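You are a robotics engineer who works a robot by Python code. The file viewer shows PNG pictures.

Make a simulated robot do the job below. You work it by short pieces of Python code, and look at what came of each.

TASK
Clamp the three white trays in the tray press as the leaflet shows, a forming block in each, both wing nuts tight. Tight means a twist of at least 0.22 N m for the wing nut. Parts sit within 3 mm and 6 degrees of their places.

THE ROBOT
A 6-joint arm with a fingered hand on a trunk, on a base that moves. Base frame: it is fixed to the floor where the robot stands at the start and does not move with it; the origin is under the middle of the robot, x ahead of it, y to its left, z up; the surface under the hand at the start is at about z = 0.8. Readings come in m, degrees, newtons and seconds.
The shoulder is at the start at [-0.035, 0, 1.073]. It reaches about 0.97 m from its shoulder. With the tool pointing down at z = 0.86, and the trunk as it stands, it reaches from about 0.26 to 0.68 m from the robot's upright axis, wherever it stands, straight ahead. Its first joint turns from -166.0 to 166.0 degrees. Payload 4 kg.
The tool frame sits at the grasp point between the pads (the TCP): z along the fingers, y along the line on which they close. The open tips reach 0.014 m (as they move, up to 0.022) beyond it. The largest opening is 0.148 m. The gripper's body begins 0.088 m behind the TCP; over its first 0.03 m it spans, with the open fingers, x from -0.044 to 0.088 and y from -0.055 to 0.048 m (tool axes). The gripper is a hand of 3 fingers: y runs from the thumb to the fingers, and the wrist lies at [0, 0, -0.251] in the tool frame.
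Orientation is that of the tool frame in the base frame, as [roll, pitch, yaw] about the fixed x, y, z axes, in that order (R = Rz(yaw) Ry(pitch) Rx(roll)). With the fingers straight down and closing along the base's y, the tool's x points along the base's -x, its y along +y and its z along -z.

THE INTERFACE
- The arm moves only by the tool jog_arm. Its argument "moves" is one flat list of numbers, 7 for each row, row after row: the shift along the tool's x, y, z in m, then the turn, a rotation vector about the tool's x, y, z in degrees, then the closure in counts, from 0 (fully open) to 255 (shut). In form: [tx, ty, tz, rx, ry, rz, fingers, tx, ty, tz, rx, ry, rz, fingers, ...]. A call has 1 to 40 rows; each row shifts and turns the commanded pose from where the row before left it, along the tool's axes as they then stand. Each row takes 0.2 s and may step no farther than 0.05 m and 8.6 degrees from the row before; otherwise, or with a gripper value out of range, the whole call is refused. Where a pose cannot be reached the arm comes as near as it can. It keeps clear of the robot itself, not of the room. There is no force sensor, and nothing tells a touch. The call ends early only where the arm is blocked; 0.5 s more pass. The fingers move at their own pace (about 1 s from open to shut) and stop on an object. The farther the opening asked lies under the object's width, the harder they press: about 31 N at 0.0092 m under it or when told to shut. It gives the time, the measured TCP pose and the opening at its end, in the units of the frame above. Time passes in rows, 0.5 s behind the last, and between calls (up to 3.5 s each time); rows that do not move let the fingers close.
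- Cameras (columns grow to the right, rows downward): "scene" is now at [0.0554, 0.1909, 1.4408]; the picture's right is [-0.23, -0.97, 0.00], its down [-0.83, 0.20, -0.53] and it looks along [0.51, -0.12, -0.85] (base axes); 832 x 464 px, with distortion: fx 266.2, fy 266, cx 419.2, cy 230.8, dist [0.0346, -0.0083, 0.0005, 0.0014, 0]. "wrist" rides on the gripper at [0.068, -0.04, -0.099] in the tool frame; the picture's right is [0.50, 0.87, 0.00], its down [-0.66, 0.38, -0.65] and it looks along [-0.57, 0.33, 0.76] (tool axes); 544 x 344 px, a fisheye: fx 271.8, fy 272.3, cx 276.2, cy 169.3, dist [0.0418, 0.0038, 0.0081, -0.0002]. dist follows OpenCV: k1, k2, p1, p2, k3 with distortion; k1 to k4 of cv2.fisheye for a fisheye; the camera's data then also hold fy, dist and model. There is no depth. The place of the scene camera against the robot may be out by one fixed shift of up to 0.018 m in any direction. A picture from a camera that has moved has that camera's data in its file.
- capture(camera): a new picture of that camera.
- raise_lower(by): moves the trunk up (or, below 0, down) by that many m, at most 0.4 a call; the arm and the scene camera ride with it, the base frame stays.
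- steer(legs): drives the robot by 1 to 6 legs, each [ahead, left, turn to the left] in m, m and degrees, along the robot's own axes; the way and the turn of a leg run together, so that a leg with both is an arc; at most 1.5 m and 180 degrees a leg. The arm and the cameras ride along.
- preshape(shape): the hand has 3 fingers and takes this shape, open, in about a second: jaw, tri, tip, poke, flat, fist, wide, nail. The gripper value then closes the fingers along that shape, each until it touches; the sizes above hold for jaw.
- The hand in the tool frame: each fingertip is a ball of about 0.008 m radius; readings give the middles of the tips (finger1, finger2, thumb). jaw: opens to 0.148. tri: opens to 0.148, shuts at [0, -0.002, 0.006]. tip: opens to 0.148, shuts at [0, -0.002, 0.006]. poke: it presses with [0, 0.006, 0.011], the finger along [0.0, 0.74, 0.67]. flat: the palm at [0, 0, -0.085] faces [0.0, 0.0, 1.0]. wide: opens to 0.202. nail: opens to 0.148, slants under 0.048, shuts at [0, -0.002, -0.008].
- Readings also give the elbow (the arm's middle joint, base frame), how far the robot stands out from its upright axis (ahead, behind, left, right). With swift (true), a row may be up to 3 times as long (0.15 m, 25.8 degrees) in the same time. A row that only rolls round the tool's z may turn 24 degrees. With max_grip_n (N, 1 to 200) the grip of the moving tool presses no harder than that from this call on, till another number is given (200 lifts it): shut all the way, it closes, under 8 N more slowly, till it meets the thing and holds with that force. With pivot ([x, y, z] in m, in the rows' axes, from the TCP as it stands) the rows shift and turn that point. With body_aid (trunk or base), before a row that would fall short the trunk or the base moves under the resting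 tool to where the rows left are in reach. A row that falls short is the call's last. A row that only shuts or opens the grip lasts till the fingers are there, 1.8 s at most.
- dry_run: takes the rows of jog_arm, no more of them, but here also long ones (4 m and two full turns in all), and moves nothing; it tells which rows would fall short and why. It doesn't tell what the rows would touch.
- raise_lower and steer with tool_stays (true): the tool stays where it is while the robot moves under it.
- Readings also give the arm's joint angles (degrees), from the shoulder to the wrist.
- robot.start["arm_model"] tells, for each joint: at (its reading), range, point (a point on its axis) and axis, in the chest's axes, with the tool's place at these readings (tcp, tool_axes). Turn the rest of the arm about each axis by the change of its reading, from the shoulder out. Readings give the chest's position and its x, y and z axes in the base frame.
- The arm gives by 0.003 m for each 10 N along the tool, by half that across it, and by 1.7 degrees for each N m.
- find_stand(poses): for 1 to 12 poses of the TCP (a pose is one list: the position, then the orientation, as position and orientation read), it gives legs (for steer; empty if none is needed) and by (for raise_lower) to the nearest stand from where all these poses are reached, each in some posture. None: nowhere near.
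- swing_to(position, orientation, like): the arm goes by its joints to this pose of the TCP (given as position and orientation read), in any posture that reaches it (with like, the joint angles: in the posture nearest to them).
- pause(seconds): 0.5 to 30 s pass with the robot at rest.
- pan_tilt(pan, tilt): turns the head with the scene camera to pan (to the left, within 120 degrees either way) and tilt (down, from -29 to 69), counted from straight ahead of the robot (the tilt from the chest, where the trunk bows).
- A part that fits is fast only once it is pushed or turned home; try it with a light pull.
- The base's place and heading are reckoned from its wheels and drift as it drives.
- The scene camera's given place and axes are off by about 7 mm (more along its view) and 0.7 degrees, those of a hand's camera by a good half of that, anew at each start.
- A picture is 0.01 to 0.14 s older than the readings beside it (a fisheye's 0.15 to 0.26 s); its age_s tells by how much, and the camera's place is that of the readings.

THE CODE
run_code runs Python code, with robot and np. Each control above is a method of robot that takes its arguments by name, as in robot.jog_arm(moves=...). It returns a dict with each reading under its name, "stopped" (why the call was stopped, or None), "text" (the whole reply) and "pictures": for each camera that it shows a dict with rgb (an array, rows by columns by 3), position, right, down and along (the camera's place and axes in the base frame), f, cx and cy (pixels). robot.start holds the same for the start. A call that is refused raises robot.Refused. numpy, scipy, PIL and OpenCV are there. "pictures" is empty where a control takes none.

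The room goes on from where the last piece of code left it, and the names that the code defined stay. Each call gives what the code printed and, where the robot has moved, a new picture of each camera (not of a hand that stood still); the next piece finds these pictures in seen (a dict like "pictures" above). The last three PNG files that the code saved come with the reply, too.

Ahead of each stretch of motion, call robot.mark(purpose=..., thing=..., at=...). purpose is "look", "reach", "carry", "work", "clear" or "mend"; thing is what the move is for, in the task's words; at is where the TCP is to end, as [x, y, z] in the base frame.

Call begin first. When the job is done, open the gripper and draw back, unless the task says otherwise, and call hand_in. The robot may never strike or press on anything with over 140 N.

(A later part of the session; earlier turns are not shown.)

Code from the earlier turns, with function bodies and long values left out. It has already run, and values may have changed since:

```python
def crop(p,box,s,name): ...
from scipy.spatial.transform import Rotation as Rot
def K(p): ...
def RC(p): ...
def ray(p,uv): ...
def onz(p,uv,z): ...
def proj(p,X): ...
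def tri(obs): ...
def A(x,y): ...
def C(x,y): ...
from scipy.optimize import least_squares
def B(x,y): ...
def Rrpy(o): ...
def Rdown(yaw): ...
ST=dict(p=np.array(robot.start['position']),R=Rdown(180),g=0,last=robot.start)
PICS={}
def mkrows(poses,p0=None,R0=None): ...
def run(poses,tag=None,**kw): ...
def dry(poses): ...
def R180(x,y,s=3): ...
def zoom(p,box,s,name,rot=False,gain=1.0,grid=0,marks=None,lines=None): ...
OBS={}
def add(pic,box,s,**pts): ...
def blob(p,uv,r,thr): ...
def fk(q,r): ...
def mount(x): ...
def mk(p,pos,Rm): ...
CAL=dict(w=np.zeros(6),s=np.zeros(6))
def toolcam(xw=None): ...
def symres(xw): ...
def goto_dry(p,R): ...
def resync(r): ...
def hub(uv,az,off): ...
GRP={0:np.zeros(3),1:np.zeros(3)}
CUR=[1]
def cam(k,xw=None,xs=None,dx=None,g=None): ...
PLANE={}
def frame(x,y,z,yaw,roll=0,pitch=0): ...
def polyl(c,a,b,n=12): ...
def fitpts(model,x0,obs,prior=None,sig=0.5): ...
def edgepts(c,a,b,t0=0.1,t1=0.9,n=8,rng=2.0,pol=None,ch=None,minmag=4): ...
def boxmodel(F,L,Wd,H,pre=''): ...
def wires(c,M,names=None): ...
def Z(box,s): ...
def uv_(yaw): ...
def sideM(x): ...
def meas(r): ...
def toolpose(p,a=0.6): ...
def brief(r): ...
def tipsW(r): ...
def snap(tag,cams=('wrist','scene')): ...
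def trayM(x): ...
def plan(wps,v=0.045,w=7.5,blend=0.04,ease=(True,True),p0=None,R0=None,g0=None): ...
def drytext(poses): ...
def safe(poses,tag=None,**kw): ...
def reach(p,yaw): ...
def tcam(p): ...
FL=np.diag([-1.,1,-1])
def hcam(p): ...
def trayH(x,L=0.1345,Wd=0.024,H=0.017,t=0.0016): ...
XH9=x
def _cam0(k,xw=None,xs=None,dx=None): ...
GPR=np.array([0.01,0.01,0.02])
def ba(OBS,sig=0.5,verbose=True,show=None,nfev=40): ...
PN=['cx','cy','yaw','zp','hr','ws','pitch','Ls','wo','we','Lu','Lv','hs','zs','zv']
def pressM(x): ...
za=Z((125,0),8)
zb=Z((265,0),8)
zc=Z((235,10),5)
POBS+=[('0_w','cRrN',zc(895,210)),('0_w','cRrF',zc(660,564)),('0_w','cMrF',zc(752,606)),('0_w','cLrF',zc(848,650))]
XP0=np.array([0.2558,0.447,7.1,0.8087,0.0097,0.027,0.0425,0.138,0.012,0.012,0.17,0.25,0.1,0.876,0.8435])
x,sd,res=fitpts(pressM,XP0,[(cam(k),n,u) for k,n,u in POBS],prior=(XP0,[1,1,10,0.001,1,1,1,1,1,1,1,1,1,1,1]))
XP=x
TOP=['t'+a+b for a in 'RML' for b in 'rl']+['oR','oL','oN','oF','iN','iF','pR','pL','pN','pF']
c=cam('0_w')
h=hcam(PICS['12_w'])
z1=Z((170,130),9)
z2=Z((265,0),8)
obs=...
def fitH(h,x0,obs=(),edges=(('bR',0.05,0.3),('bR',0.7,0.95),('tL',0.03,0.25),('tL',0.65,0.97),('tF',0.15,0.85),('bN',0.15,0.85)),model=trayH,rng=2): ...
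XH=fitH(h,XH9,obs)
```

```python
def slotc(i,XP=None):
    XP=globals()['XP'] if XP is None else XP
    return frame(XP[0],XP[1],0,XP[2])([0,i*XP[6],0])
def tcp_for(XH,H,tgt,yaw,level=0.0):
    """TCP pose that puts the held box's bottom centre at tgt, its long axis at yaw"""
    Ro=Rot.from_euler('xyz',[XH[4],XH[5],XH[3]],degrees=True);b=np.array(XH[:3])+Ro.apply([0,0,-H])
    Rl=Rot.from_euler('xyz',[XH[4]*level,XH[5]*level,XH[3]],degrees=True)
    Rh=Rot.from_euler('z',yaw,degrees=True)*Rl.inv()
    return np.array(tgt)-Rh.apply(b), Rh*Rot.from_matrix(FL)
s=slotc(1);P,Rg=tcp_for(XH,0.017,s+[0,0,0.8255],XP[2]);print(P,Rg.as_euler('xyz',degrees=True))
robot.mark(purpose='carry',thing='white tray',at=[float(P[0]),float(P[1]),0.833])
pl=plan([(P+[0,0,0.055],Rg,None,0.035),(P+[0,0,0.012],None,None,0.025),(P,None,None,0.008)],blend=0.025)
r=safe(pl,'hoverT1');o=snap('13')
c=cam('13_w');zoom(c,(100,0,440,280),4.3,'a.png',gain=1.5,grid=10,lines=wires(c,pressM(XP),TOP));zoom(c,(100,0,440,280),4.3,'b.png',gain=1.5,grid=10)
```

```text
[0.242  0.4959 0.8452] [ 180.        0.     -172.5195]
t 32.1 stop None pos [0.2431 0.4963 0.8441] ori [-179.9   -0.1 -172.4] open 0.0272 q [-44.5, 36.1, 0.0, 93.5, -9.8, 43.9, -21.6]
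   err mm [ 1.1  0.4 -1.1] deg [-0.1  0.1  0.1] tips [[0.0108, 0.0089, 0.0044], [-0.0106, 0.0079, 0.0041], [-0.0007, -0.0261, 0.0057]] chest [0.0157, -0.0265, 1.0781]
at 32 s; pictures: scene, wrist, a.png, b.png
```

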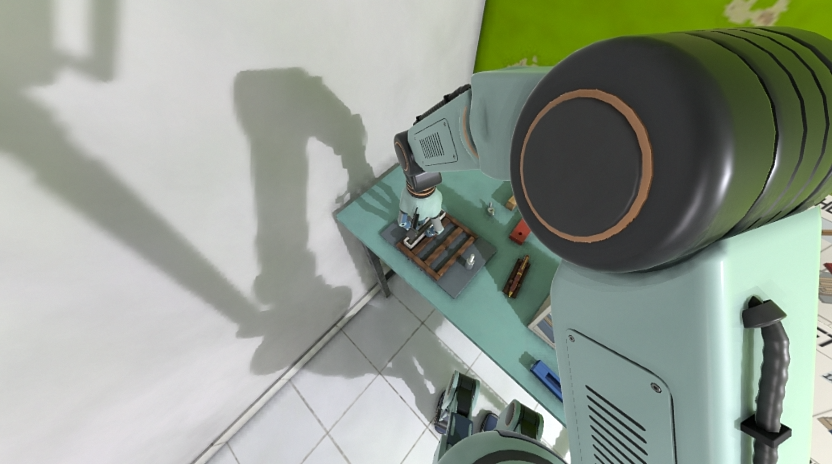

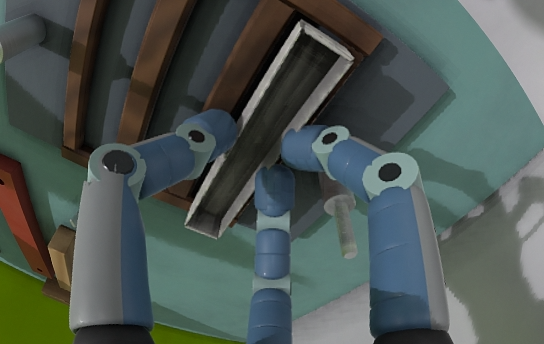

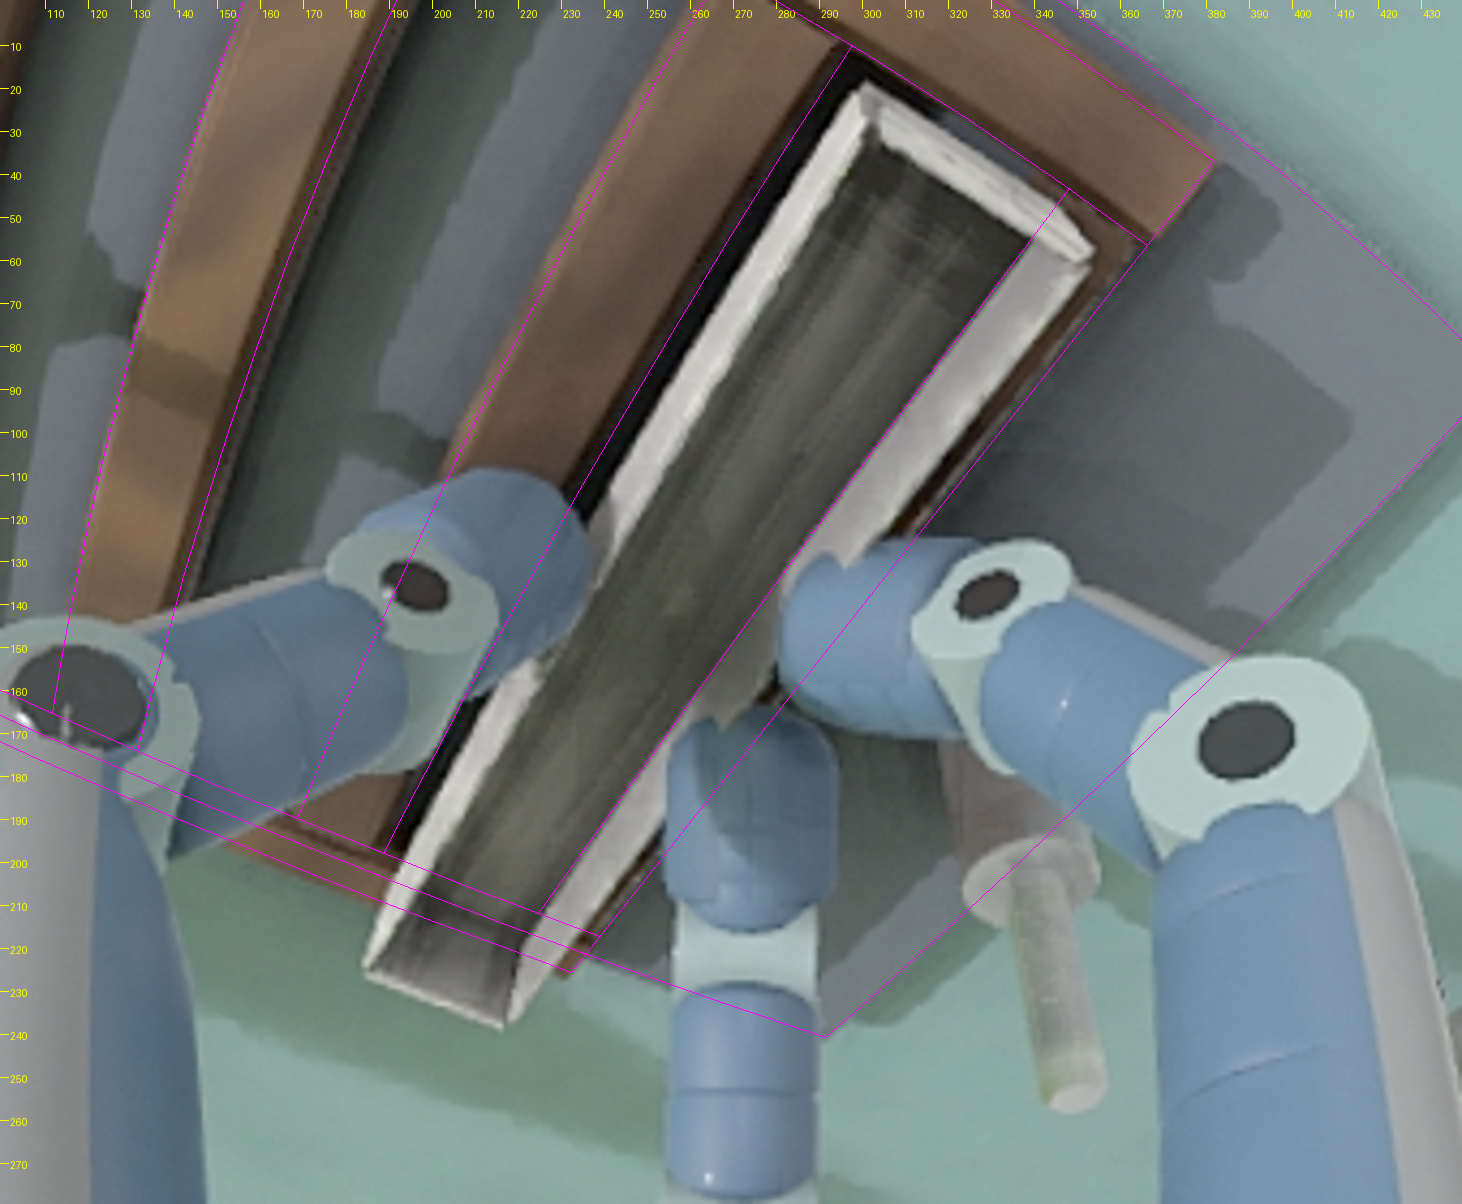

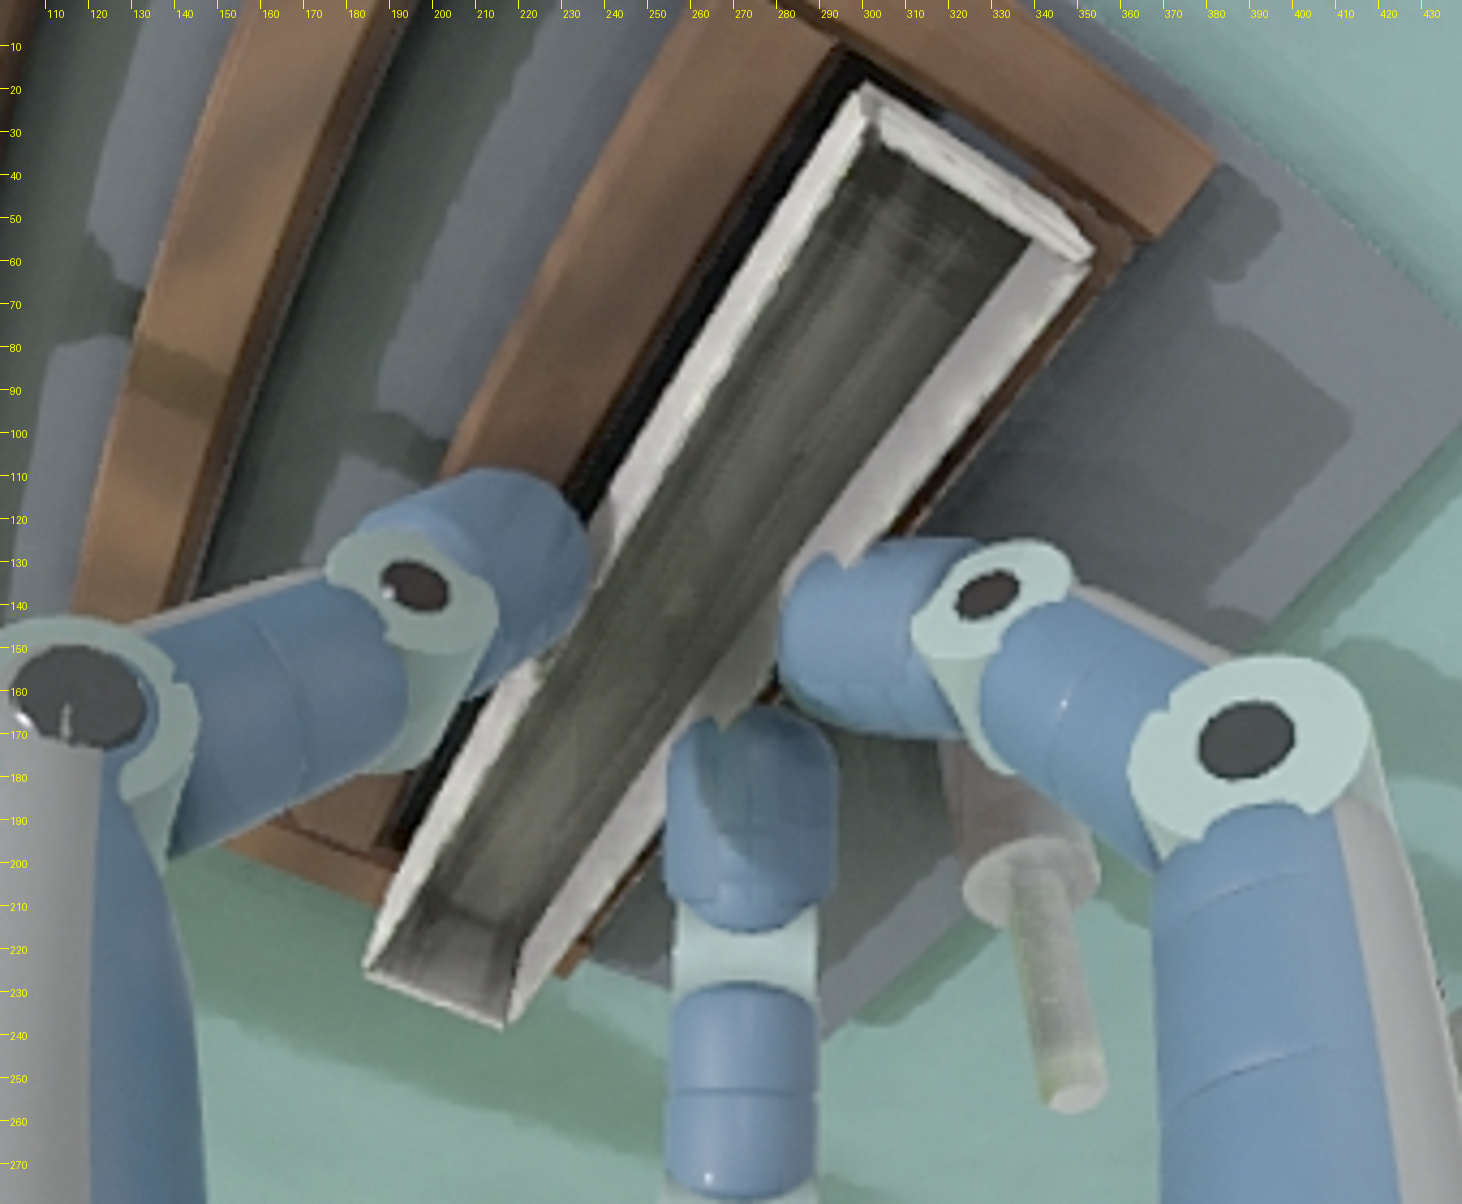

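```python
add('13_w',(100,0),4.3,fNL=(1222,162),sL=(1075,1093),svL=(1031,880),fFL=(565,981))
add('3_s',(305,125),6,svL=(190,692));add('11_s',(370,140),6.5,svL=(253,477));add('0_s',(200,160),5.5,svL=(113,1006))
PLANE['svL']='sv';PLANE['svR']='sv'
zoom(cam('13_w'),(0,0,130,310),4,'a.png',gain=1.6,grid=10)
zoom(cam('13_w'),(370,30,544,230),5,'b.png',gain=1.4,grid=10)
z=Z((100,0),4.3)
P13=[('13_w','fNL',z(1222,162)),('13_w','fFL',z(565,981)),('13_w','sL',z(1075,1093)),('13_w','svL',z(1031,880))]
P13+=[('13_w','iN',z(*u)) for u in((772,2),(850,50),(1040,175),(1145,242))]+[('13_w','iF',z(*u)) for u in((290,824),(385,862),(590,944))]
P13+=[('13_w','oN',z(*u)) for u in((1030,3),(1130,85))]+[('13_w','oF',z(*u)) for u in((228,848),(375,904))]+[('13_w','oL',z(*u)) for u in((1105,292),(930,520),(660,838))]
P13+=[('13_w','tLr',z(*u)) for u in((845,55),(582,465),(390,842))]+[('13_w','tMr',z(*u)) for u in((398,5),(230,412),(178,600))]+[('13_w','tRl',z(*u)) for u in((237,5),(130,345),(76,610))]
c=cam('13_w')
def pm(x): return pressM(np.r_[x[:4],XP[4:13],XP[13:15]+x[3]-XP[3]])
x,sd,res=fitpts(pm,XP[:4],[(c,n,u) for _,n,u in P13],prior=(XP[:4],[0.003,0.003,1,0.001]));print(x,sd,res.round(1))
x2,sd,res=fitpts(pressM,XP,[(cam(k),n,u) for k,n,u in POBS+P13],prior=(XP0,[1,1,10,0.001,1,1,1,1,1,1,1,1,1,1,1]))
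print(dict(zip(PN,x2.round(4))));print(res[-15-len(P13)-4:-15].round(1))
XH=fitH(hcam(PICS['13_w']),XH,edges=(('bR',0.05,0.3),('bR',0.7,0.9),('tL',0.03,0.25),('tL',0.75,0.97),('tF',0.15,0.85),('bN',0.15,0.85)))
tp,tR=toolpose(PICS['13_w']);Rh=tR*Rot.from_matrix(FL);M=trayH(XH)
Fi=lambda X,x:(Rot.from_euler('z',-x[2],degrees=True).apply(X-[x[0],x[1],0]))
for n in ('bNR','bNL','bFR','bFL'): print(n,Fi(tp+Rh.apply(M[n]),x)-[0,XP[6],0])
```

```text
[0.2561 0.4471 7.1919 0.8108] [0.0002 0.0001 0.1269 0.0003] [-2.1 -0.   1.5 -1.2 -0.1  1.2  0.1  1.4  0.2  0.6  0.9 -0.5  0.8  0.7
  1.6 -4.  -2.2  0.7  0.2  1.   0.2  3.7 -0.4  2.3  0.1 -1.9  0.4 -0.5
 -0.1 -0.3 -1.5  0.1 -0.   0.1  0.4]
{'cx': np.float64(0.2558), 'cy': np.float64(0.4471), 'yaw': np.float64(6.9878), 'zp': np.float64(0.8103), 'hr': np.float64(0.0095), 'ws': np.float64(0.0276), 'pitch': np.float64(0.0426), 'Ls': np.float64(0.1363), 'wo': np.float64(0.0113), 'we': np.float64(0.0128), 'Lu': np.float64(0.169), 'Lv': np.float64(0.2496), 'hs': np.float64(0.1001), 'zs': np.float64(0.8759), 'zv': np.float64(0.8437)}
[-1.  -1.2  0.3 -0.6 -0.3  0.1 -0.1  0.1  0.2  0.5  0.7 -0.8  0.8  0.7
  1.4 -2.2 -0.6 -0.1 -0.6  1.   0.   3.2 -0.1  2.2 -0.4 -1.5  0.4 -0.7
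  0.4 -0.1 -1.6]
inhand [ 0.0075 -0.0083 -0.0013 -0.3702  3.2319 -0.1427] [0.0001 0.0004 0.0007 0.2042 1.227  0.6347] rms 0.38 30
bNR [-0.0669 -0.0119  0.8255]
bNL [-0.0669  0.0121  0.8268]
bFR [ 0.0676 -0.0118  0.8257]
bFL [0.0676 0.0122 0.827 ]
at 32 s; pictures: a.png, b.png
```

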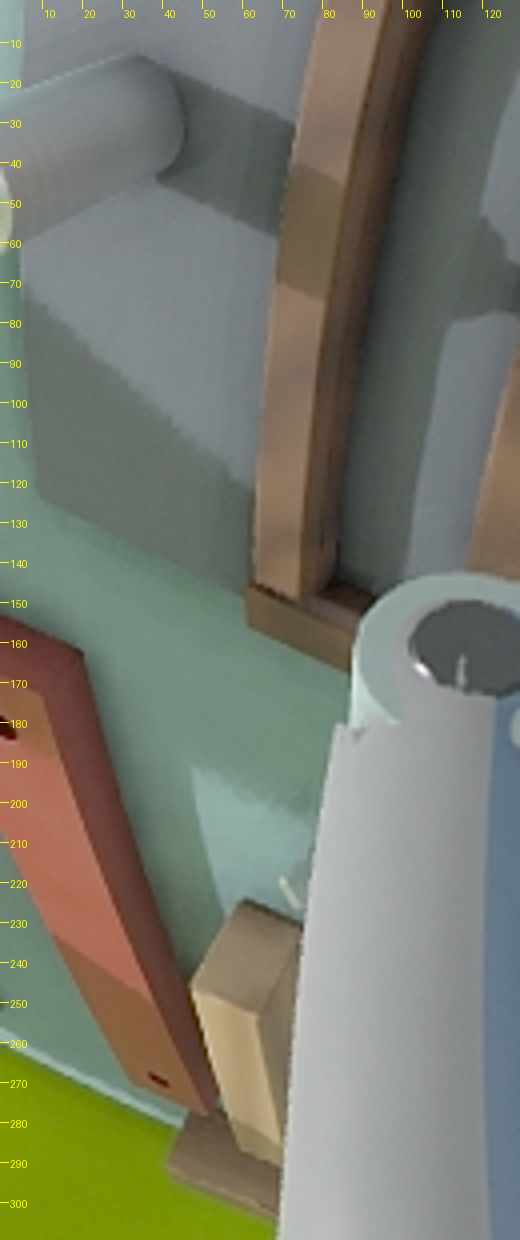

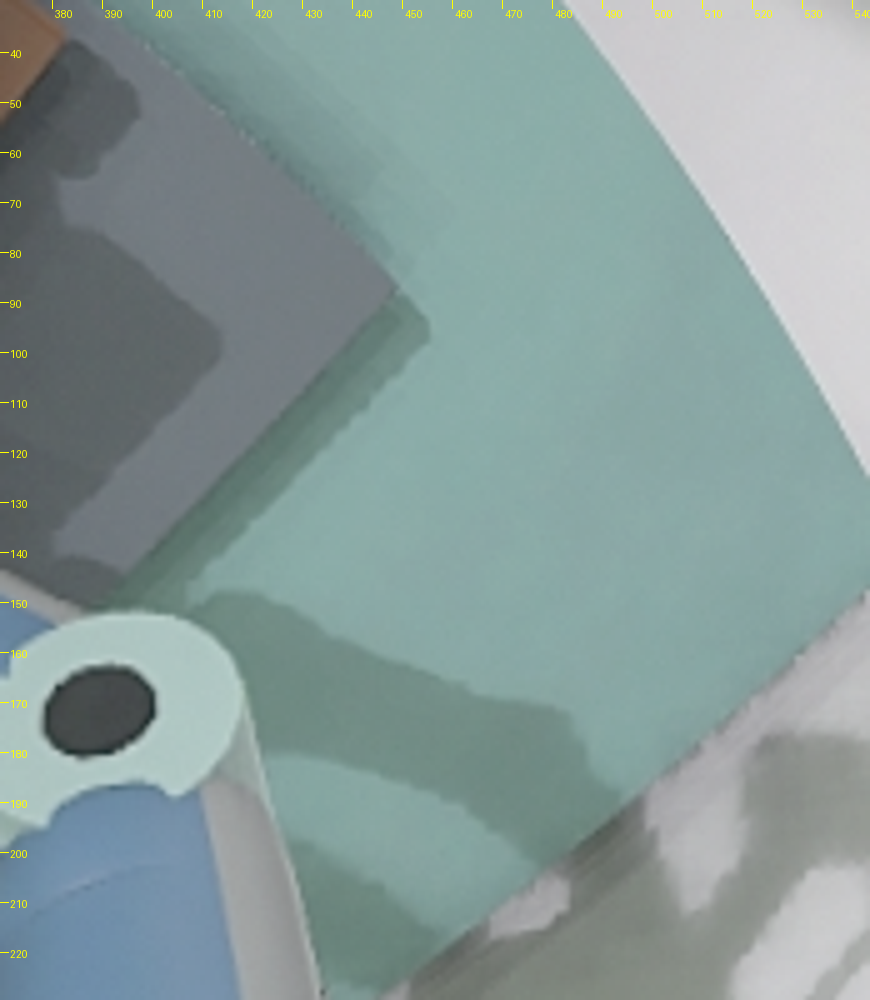

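```python
XP=x2;POBS+=P13
P=ST['p'].copy();Rg=ST['R'];P[:2]+=[-0.0003,0]
robot.mark(purpose='carry',thing='white tray',at=[float(P[0]),float(P[1]),0.834])
pl=[(np.r_[P[:2],zz],Rg,255) for zz in (0.842,0.838,0.8355,0.834)]
r=safe(pl,'insT1');o=snap('14',cams=('wrist',))
XH2=fitH(hcam(PICS['14_w']),XH,edges=(('bR',0.05,0.3),('tL',0.03,0.25),('tL',0.75,0.97),('tF',0.15,0.85),('itR',0.05,0.3),('itN',0.15,0.85)))
zoom(PICS['14_w'],(100,0,440,280),4.3,'b.png',gain=1.5,grid=10)
```

```text
t 33.1 stop None pos [0.2423 0.4957 0.8347] ori [-179.9   -0.  -172.5] open 0.0272 q [-44.4, 37.1, 0.0, 93.7, -10.0, 42.7, -21.3]
   err mm [ 0.6 -0.2  0.7] deg [-0.1  0.   0.1] tips [[0.0096, 0.0086, 0.0043], [-0.0106, 0.0079, 0.0041], [-0.0007, -0.0261, 0.0057]] chest [0.0157, -0.0267, 1.0781]
inhand [ 0.0078 -0.0081 -0.0017 -0.8444  2.141  -0.7368] [0.0002 0.0002 0.0005 0.1492 0.6432 0.3399] rms 0.42 30
at 33 s; pictures: scene, wrist, b.png
```

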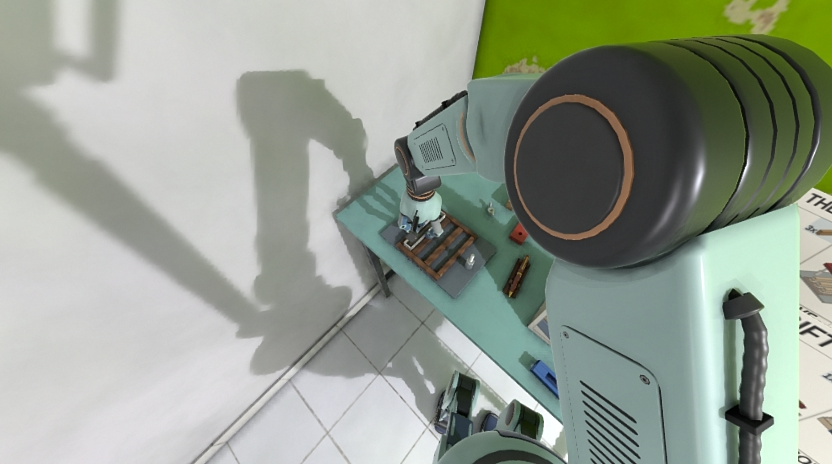

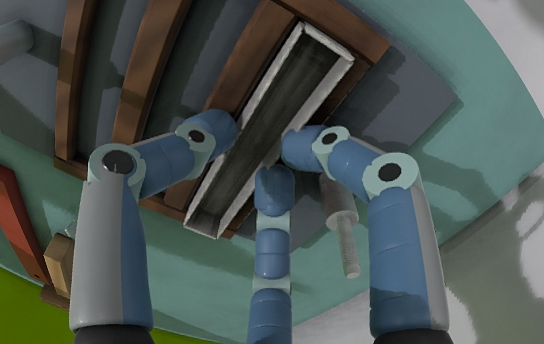

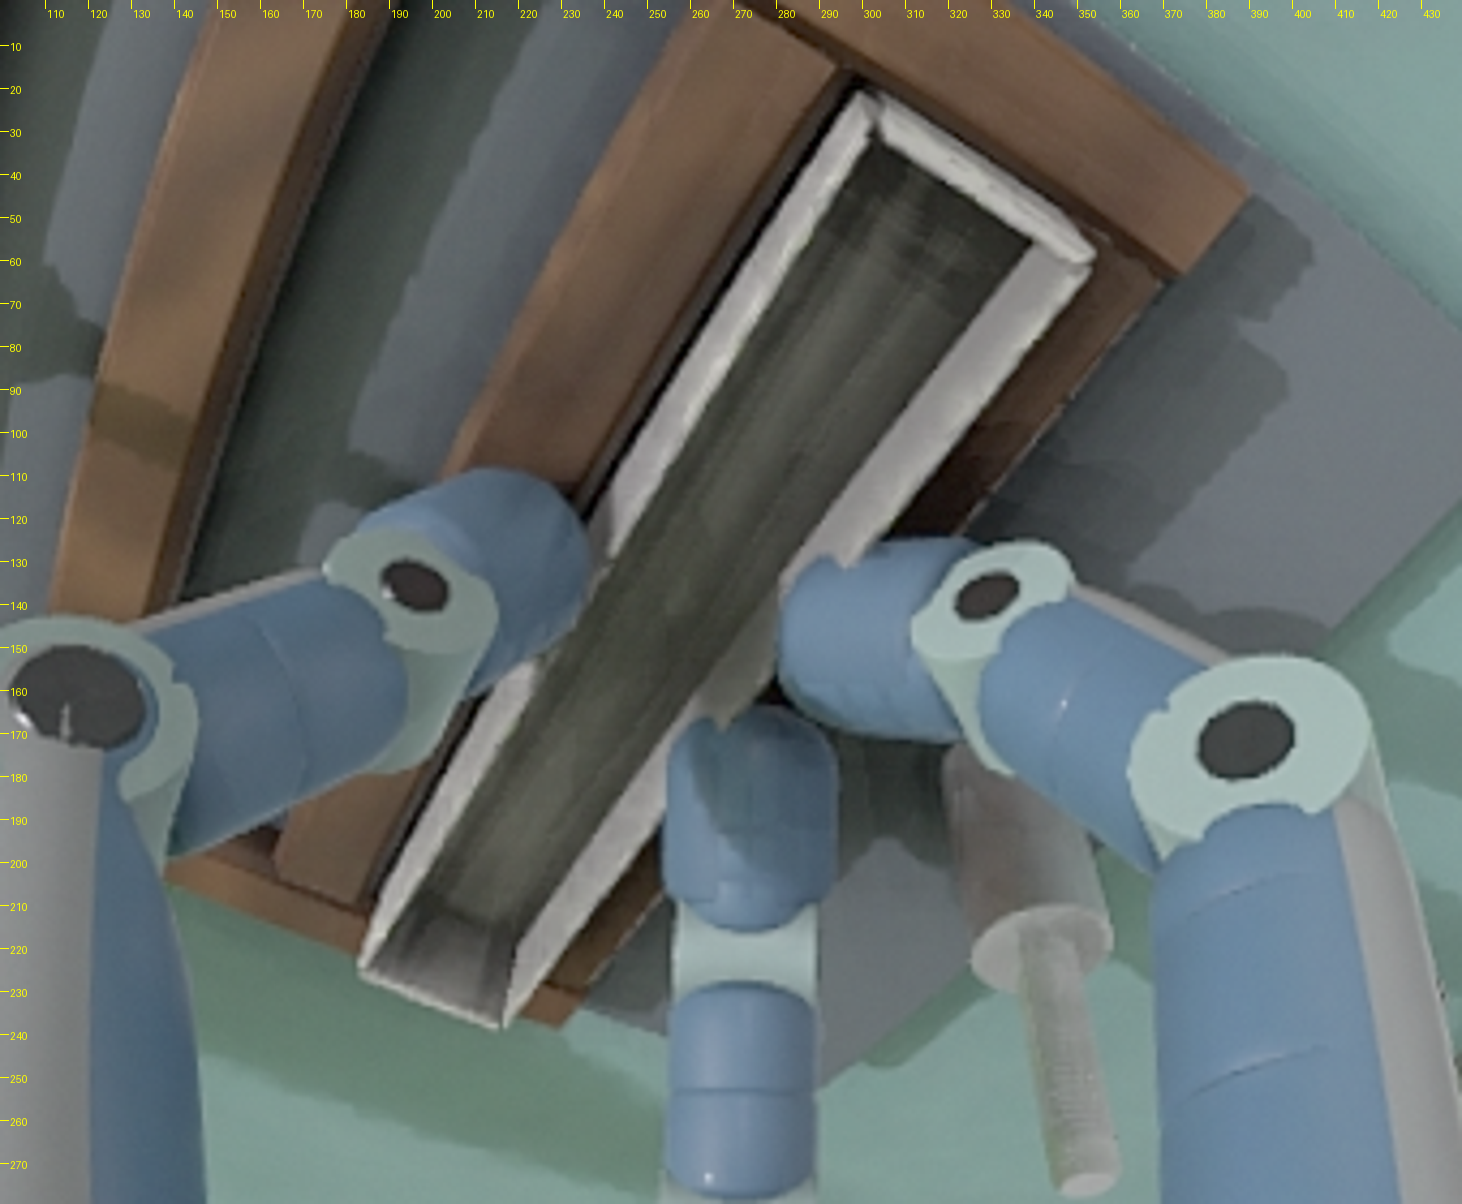

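```python
P=ST['p'].copy();Rg=ST['R']
robot.mark(purpose='clear',thing='white tray',at=[float(P[0]),float(P[1]),0.87])
pl=[(np.r_[P[:2],0.8325],Rg,255),(np.r_[P[:2],0.8325],Rg,255),(np.r_[P[:2],0.8325],Rg,176),(np.r_[P[:2],0.8325],Rg,176),(np.r_[P[:2],0.838],Rg,176),(np.r_[P[:2],0.852],Rg,176),(np.r_[P[:2],0.875],Rg,176),(np.r_[P[:2],0.895],Rg,176)]
r=safe(pl,'relT1');o=snap('15')
c=cam('15_w');s=slotc(1)
zoom(c,(60,0,440,260),4,'a.png',gain=1.5,grid=10,lines=wires(c,trayM([s[0],s[1],XP[3]+0.017,XP[2],0.1345,0.024,0.017,0.0016]),['tR','tL','tN','tF']));zoom(c,(60,0,440,260),4,'b.png',gain=1.5,grid=10)
```

```text
t 35.7 stop None pos [0.2418 0.4946 0.8952] ori [-179.9    0.  -172.3] open 0.0458 q [-45.2, 31.2, 0.0, 92.9, -9.1, 49.4, -22.1]
   err mm [ 0.  -1.3  0.2] deg [-0.1 -0.   0.2] tips [[0.0268, 0.0149, 0.0055], [-0.0271, 0.0158, 0.0071], [-0.0009, -0.031, 0.0061]] chest [0.0156, -0.0267, 1.0781]
at 36 s; pictures: scene, wrist, a.png, b.png
```

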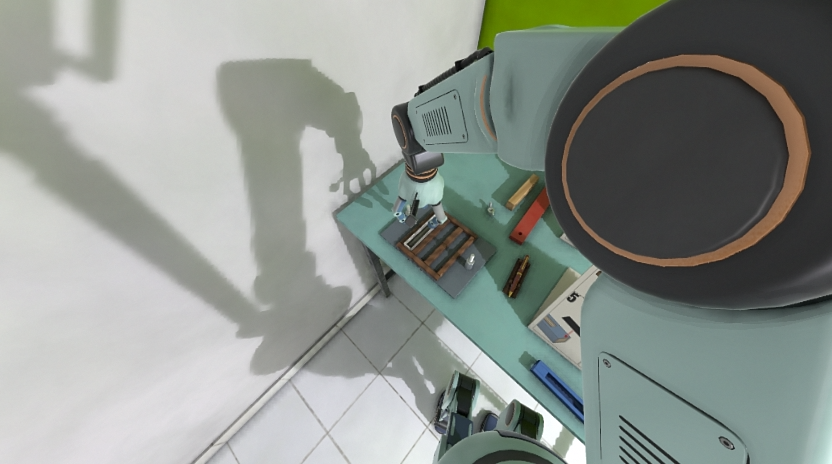

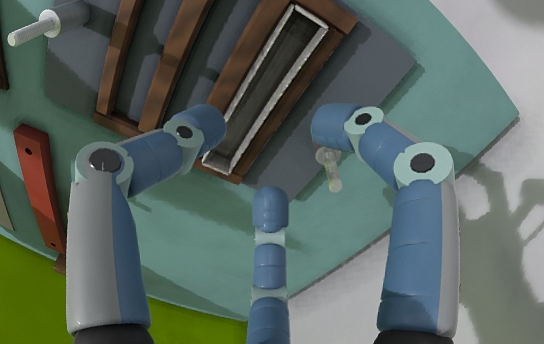

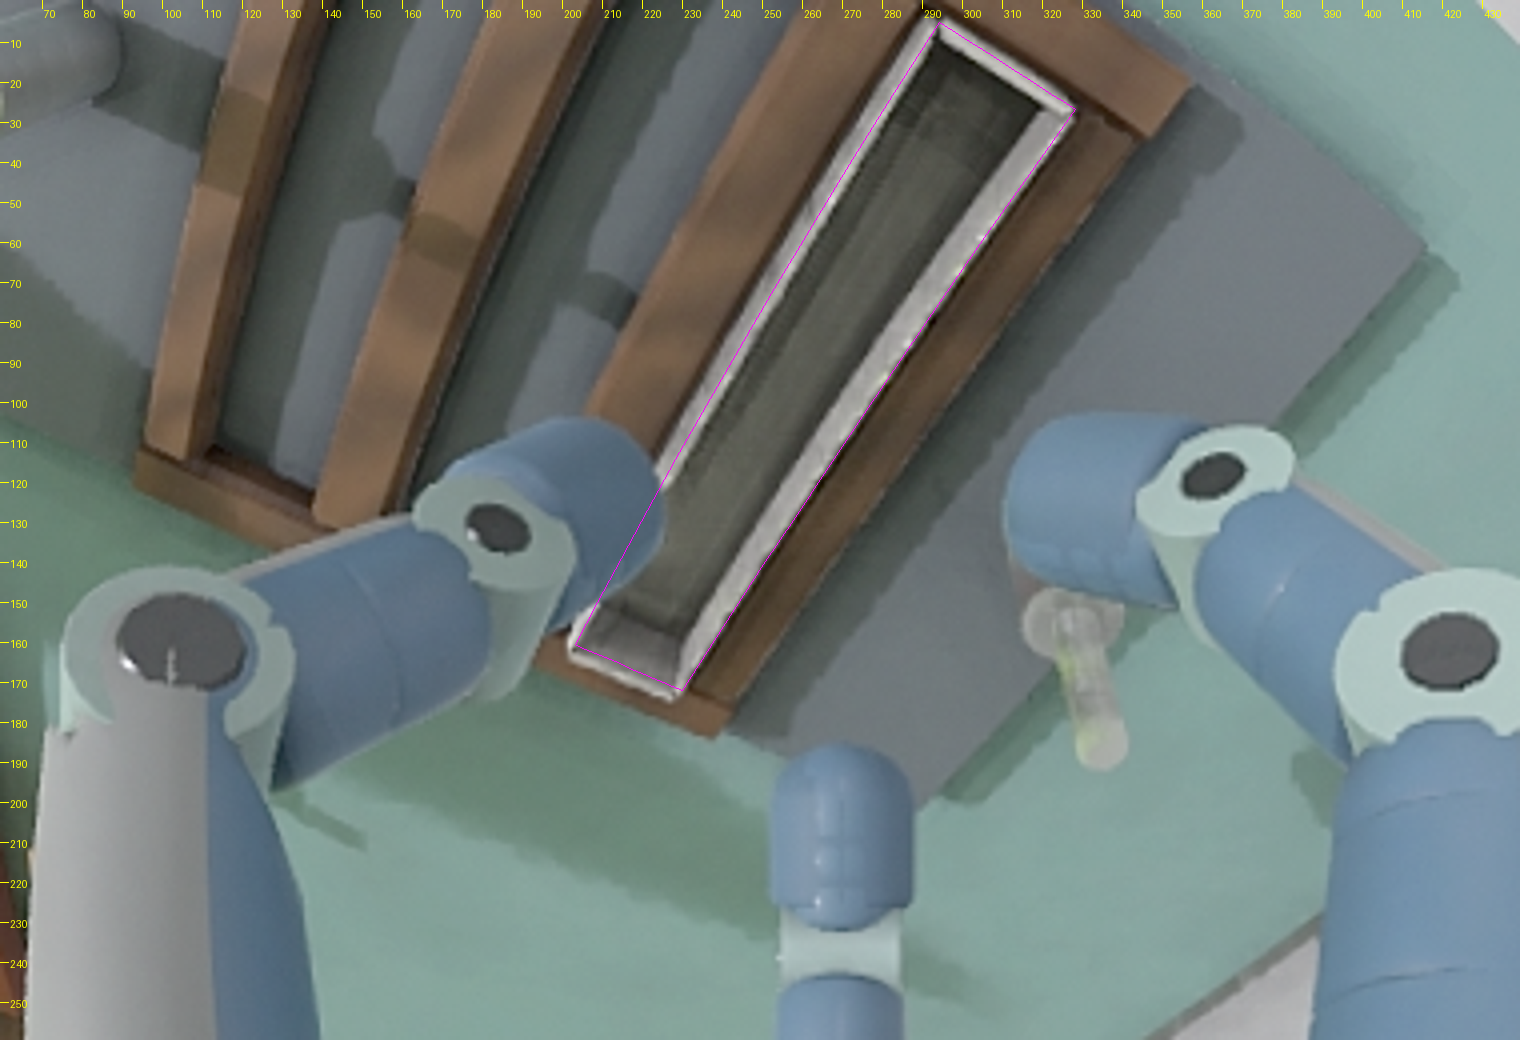

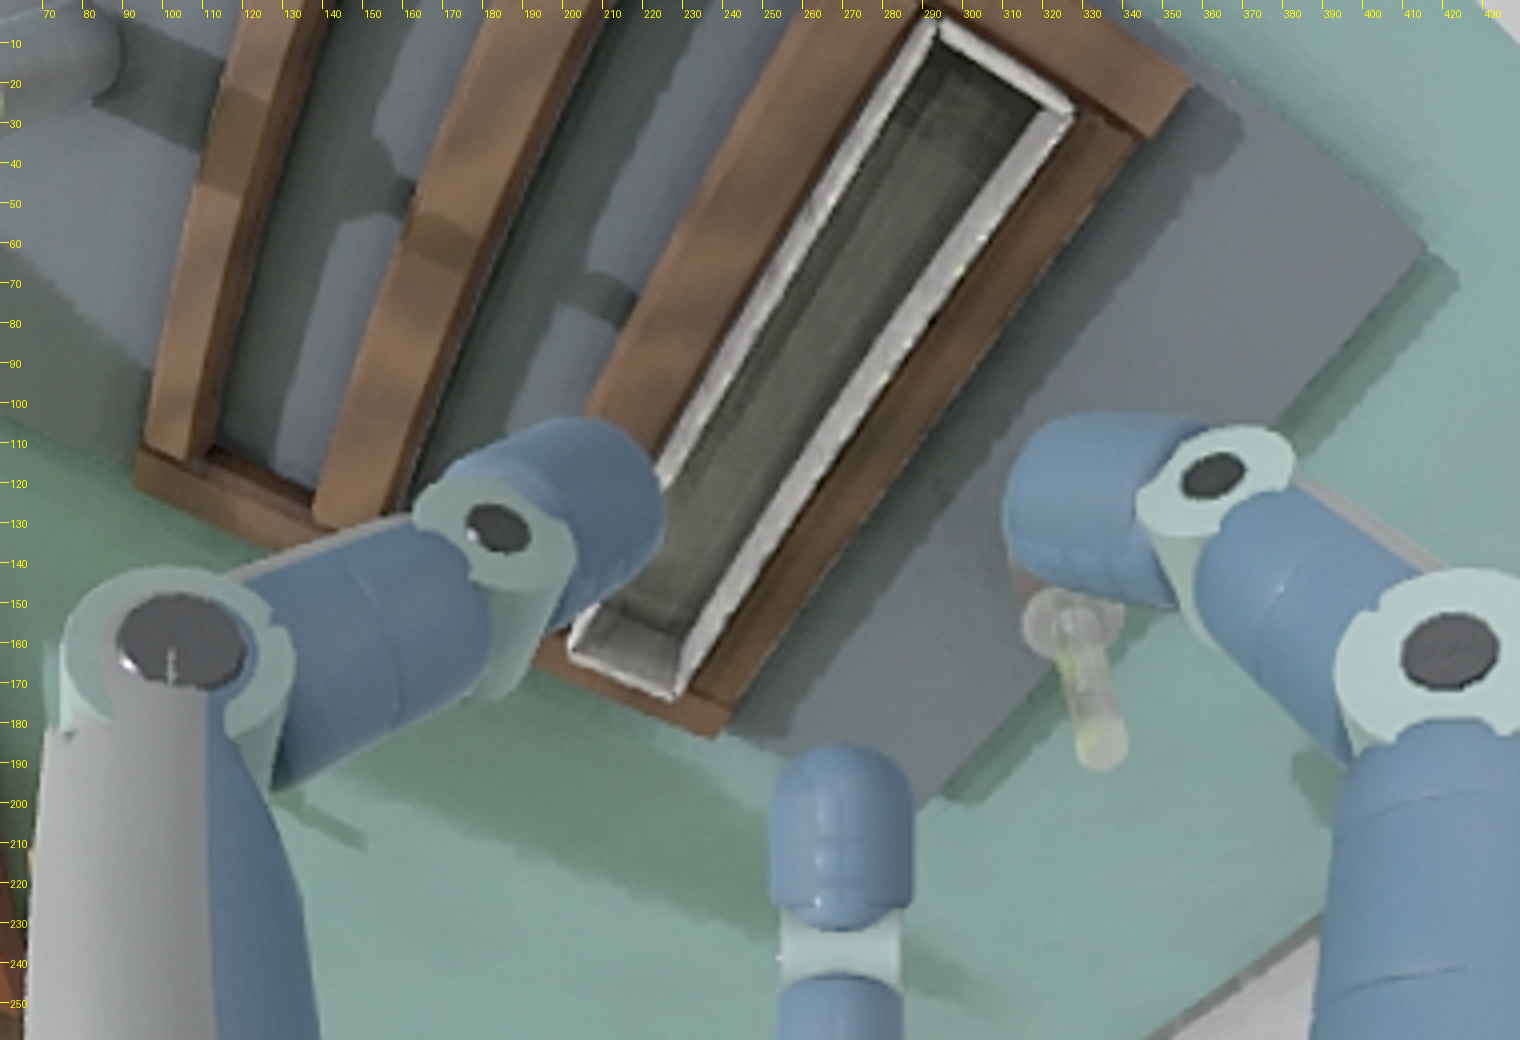

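```python
c=cam('15_w');zoom(c,(180,120,260,200),13,'a.png',gain=1.5,grid=5);zoom(c,(270,0,370,60),13,'b.png',gain=1.5,grid=5);zoom(c,(0,0,140,170),7,'c.png',gain=1.4,grid=10)
```

```text
at 36 s; pictures: a.png, b.png, c.png
```

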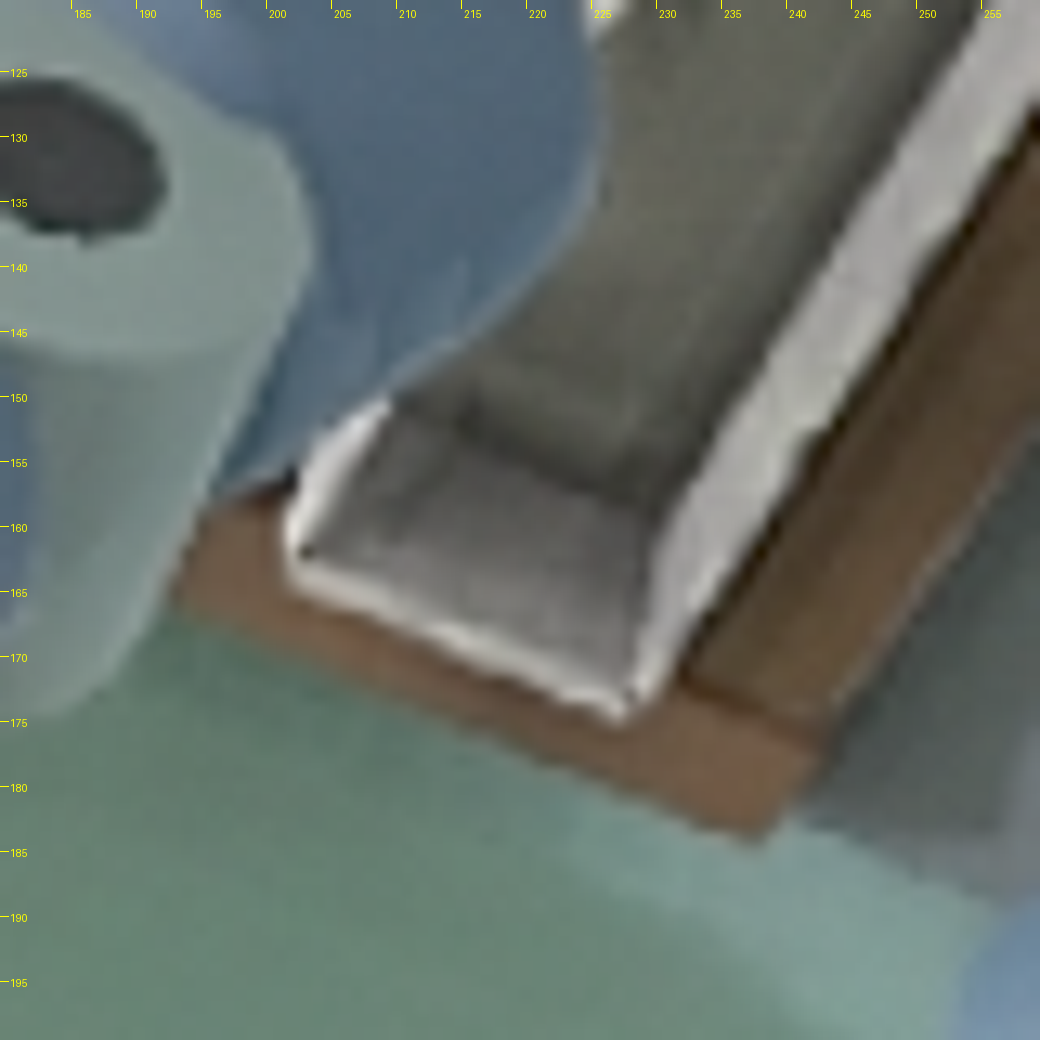

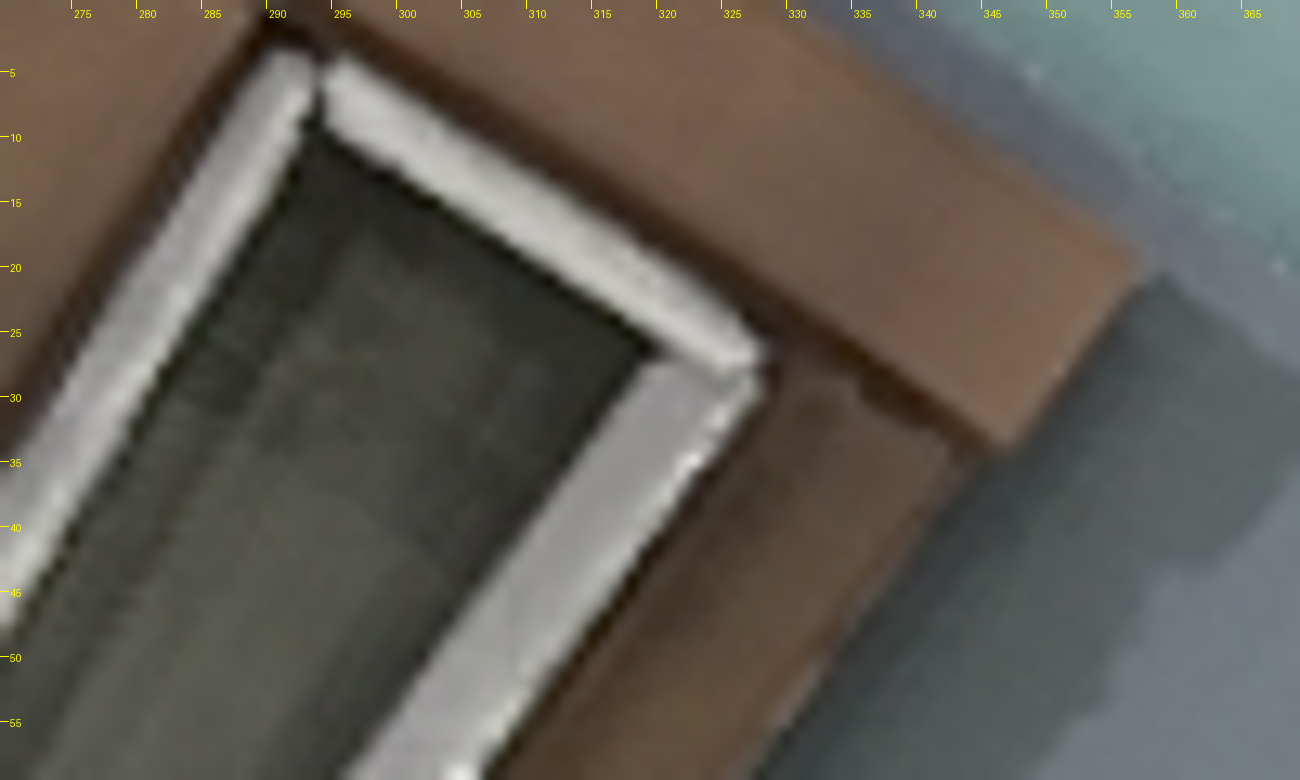

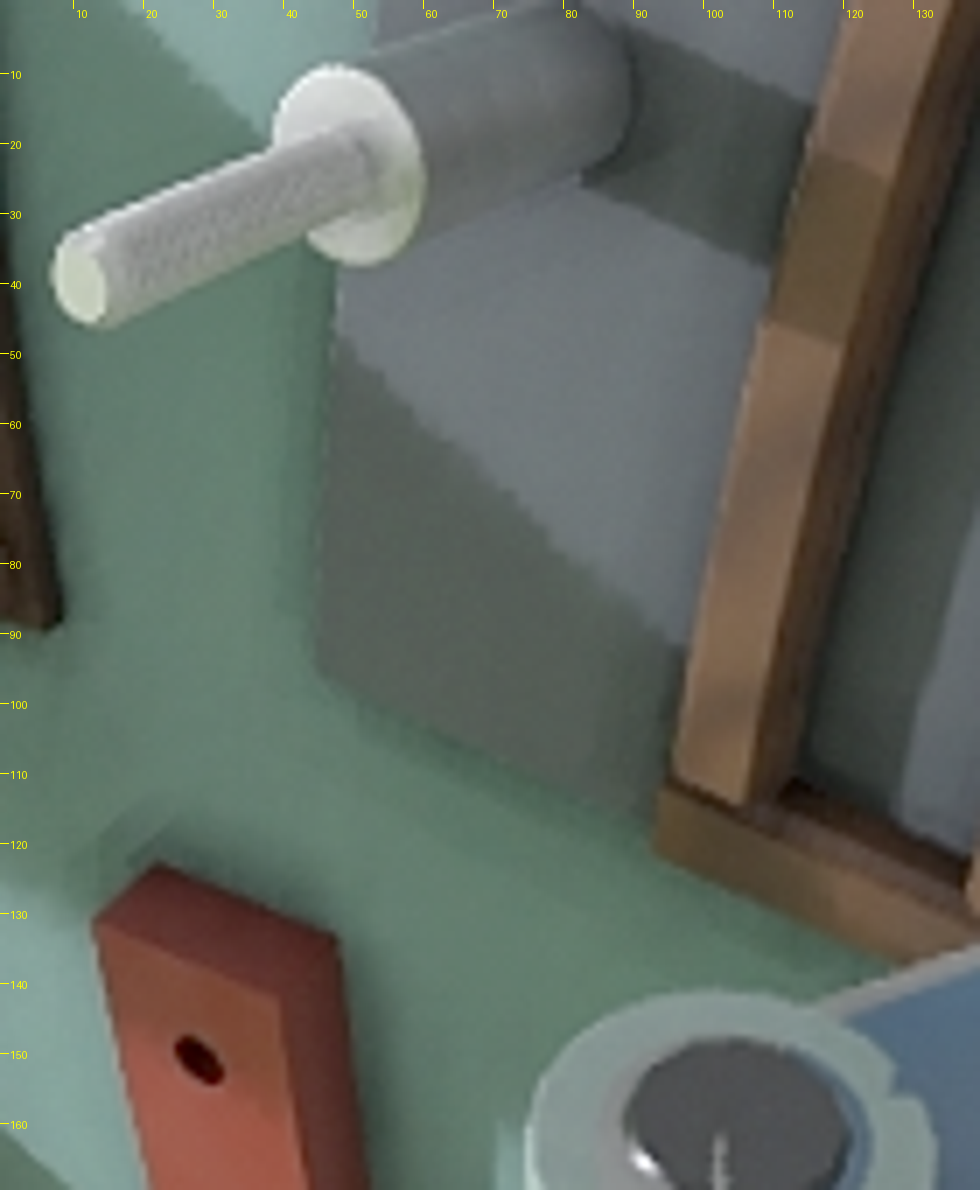

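```python
add('15_w',(180,120),13,fFL=(757,850));add('15_w',(270,0),13,fNL=(1153,260))
add('15_w',(0,0),7,sR=(80,277),svR=(349,164),fFR=(652,852),pFR=(316,672),hN=(199,1060),barNR=(93,920),barNL=(276,997),barbNR=(155,862),barbNL=(339,940))
add('15_w',(60,0),4,sL=(1104,747),svL=(1073,626),pNL=(1428,245));add('15_w',(0,0),1,tNL=(519,118))
add('14_w',(100,0),4.3,fNL=(1255,192),fFL=(565,1031),sL=(1088,1178),svL=(1042,949))
add('13_w',(0,0),4,fFR=(247,625),hF=(158,1079),b1tr=(194,986),b1tl=(256,1016),b1br=(246,899),barbNL=(81,654));add('13_w',(370,30),5,pNL=(398,287))
add('12_w',(0,0),3,barbNR=(310,323),barbNL=(381,349),barNR=(293,340))
for n in ('barbNR','barbNL'): PLANE[n]='table'
for n in ('barNR','barNL'): PLANE[n]='bar'
PLANE['fFL']='rib'
LM=ba(OBS,show=['sR','sL','svR','svL','pFR','pNL','fFR','fFL','fNL','hN','hF','nut1','nut2','b1br','tNL','barbNR','barbNL'])
c=cam('15_w');z1=Z((180,120),13);z2=Z((270,0),13)
cen=(LM['sR']+LM['sL']+LM['svR']+LM['svL'])/4;d=LM['sL']+LM['svL']-LM['sR']-LM['svR'];yw=np.degrees(np.arctan2(d[1],d[0]))-90;print(cen,yw)
for n in ('fFR','fFL','fNL'): print(n,Fi(LM[n],[cen[0],cen[1],yw]))
for n,u in dict(tFR=z1(285,578),tFL=z1(625,727),tNL=z2(775,368),tNR=z2(315,62)).items(): print(n,Fi(onz(c,u,0.8273),[cen[0],cen[1],yw]))
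```

```text
cost 147.1 wrist mm [ 1.6576  2.7685 -0.0173] +- [1.1976 0.7306 0.4999] deg [-0.2893  0.2612 -0.1697] +- [0.0984 0.0944 0.0756]
scene mm [ -0.065   -8.8213 -16.4287] +- [2.1836 1.8688 1.6655] deg [-0.3669  0.0087  0.2385] grp {0: array([-0.002 ,  0.0018, -0.0114]), 1: array([ 0.0001,  0.0013, -0.012 ]), 2: array([0., 0., 0.])}
sym [ 0.1 -0.   0.1 -0.   0.2  0.  -0.7]
0_s rms 0.31 {} [-0.5 -1.4  0.1] [-0.02  0.04  0.08]
0_w rms 0.4 {'fFR': [0.2, 1.3]} [ 0.5 -0.1  0.5] [ 0.1  -0.04 -0.13]
11_s rms 0.49 {'pFL': [1.6, 0.2]} [-0.4  1.9 -1.6] [ 0.08  0.09 -0.01]
11_w rms 0.44 {'b3bl': [0.5, -1.3]} [ 0.  -0.1 -0.1] [-0.04  0.03 -0.01]
12_w rms 0.43 {'tNL': [-0.8, 1.4]} [-0.3 -0.3  0.3] [-0.06 -0.08 -0.02]
13_w rms 0.3 {} [-0.   0.1  0.3] [0.03 0.01 0.08]
14_w rms 0.21 {} [-0.  -0.   0.1] [-0.02 -0.02 -0.04]
15_w rms 0.32 {} [ 0.3  0.2 -3.8] [0.06 0.07 0.07]
2_s rms 0.28 {} [-1.9 -1.4  1.3] [-0.05  0.04 -0.06]
2_w rms 0.43 {} [-0.7  0.2 -0.1] [0.1  0.13 0.25]
3_s rms 0.4 {'pFR': [-0.5, -1.5], 'pNL': [-0.7, -1.6]} [ 2.1  0.6 -0.3] [-0.    0.02 -0.05]
3_w rms 0.31 {} [ 0.1  0.  -0. ] [ 0.01  0.02 -0.11]
4_w rms 0.29 {} [ 0.4 -0.3  0.1] [-0.04 -0.15 -0.03]
5_w rms 0.46 {'pn': [1.5, 0.5]} [-0.1 -0.1  0.6] [0.04 0.01 0.06]
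6_w rms 0.36 {} [-0.3  0.  -0. ] [-0.06 -0.11 -0.  ]
7_w rms 0.26 {} [ 0.   0.3 -0.4] [-0.02  0.08 -0.07]
hF [0.6292 0.3628 0.8178] [1.8 1.1 1.1]
hN [0.4316 0.3243 0.8178] [1.3 1.  1. ]
nut1 [0.4326 0.4224 0.8144] [2.7 2.  3.9]
sR [0.2677 0.3478 0.877 ] [1.1 1.  0.8]
sL [0.2428 0.5455 0.877 ] [1.2 1.1 0.8]
pFR [0.3547 0.3342 0.8113] [1.2 1.  1. ]
pNL [0.1565 0.5607 0.8113] [1.1 1.2 1.1]
b1br [0.4808 0.3889 0.803 ] [1.3 1.  0.8]
nut2 [ 0.5914 -0.2308  0.8121] [1.5 1.2 1.1]
fFR [0.3428 0.3897 0.8208] [1.2 1.  0.9]
svR [0.268  0.3481 0.8445] [1.1 1.  0.9]
fNL [0.1674 0.505  0.8209] [1.1 1.  1. ]
tNL [0.1026 0.6963 0.8031] [1.3 1.9 0.9]
svL [0.2441 0.5471 0.8442] [1.2 1.2 1. ]
fFL [0.3273 0.5245 0.8209] [1.4 1.  1. ]
barbNR [0.4154 0.3036 0.8031] [1.5 1.1 0.9]
barbNL [0.4085 0.3384 0.8031] [1.4 1.1 0.9]
[0.2557 0.4471 0.8607] 7.002569653028829
fFR [ 0.0795 -0.0676  0.8208]
fFL [0.0806 0.0681 0.8209]
fNL [-0.0805  0.0681  0.8209]
tFR [0.0686 0.0305 0.8273]
tFL [0.0689 0.0538 0.8273]
tNL [-0.0667  0.0547  0.8273]
tNR [-0.0671  0.0299  0.8273]
at 36 s; pictures: none, as the robot has not moved
```

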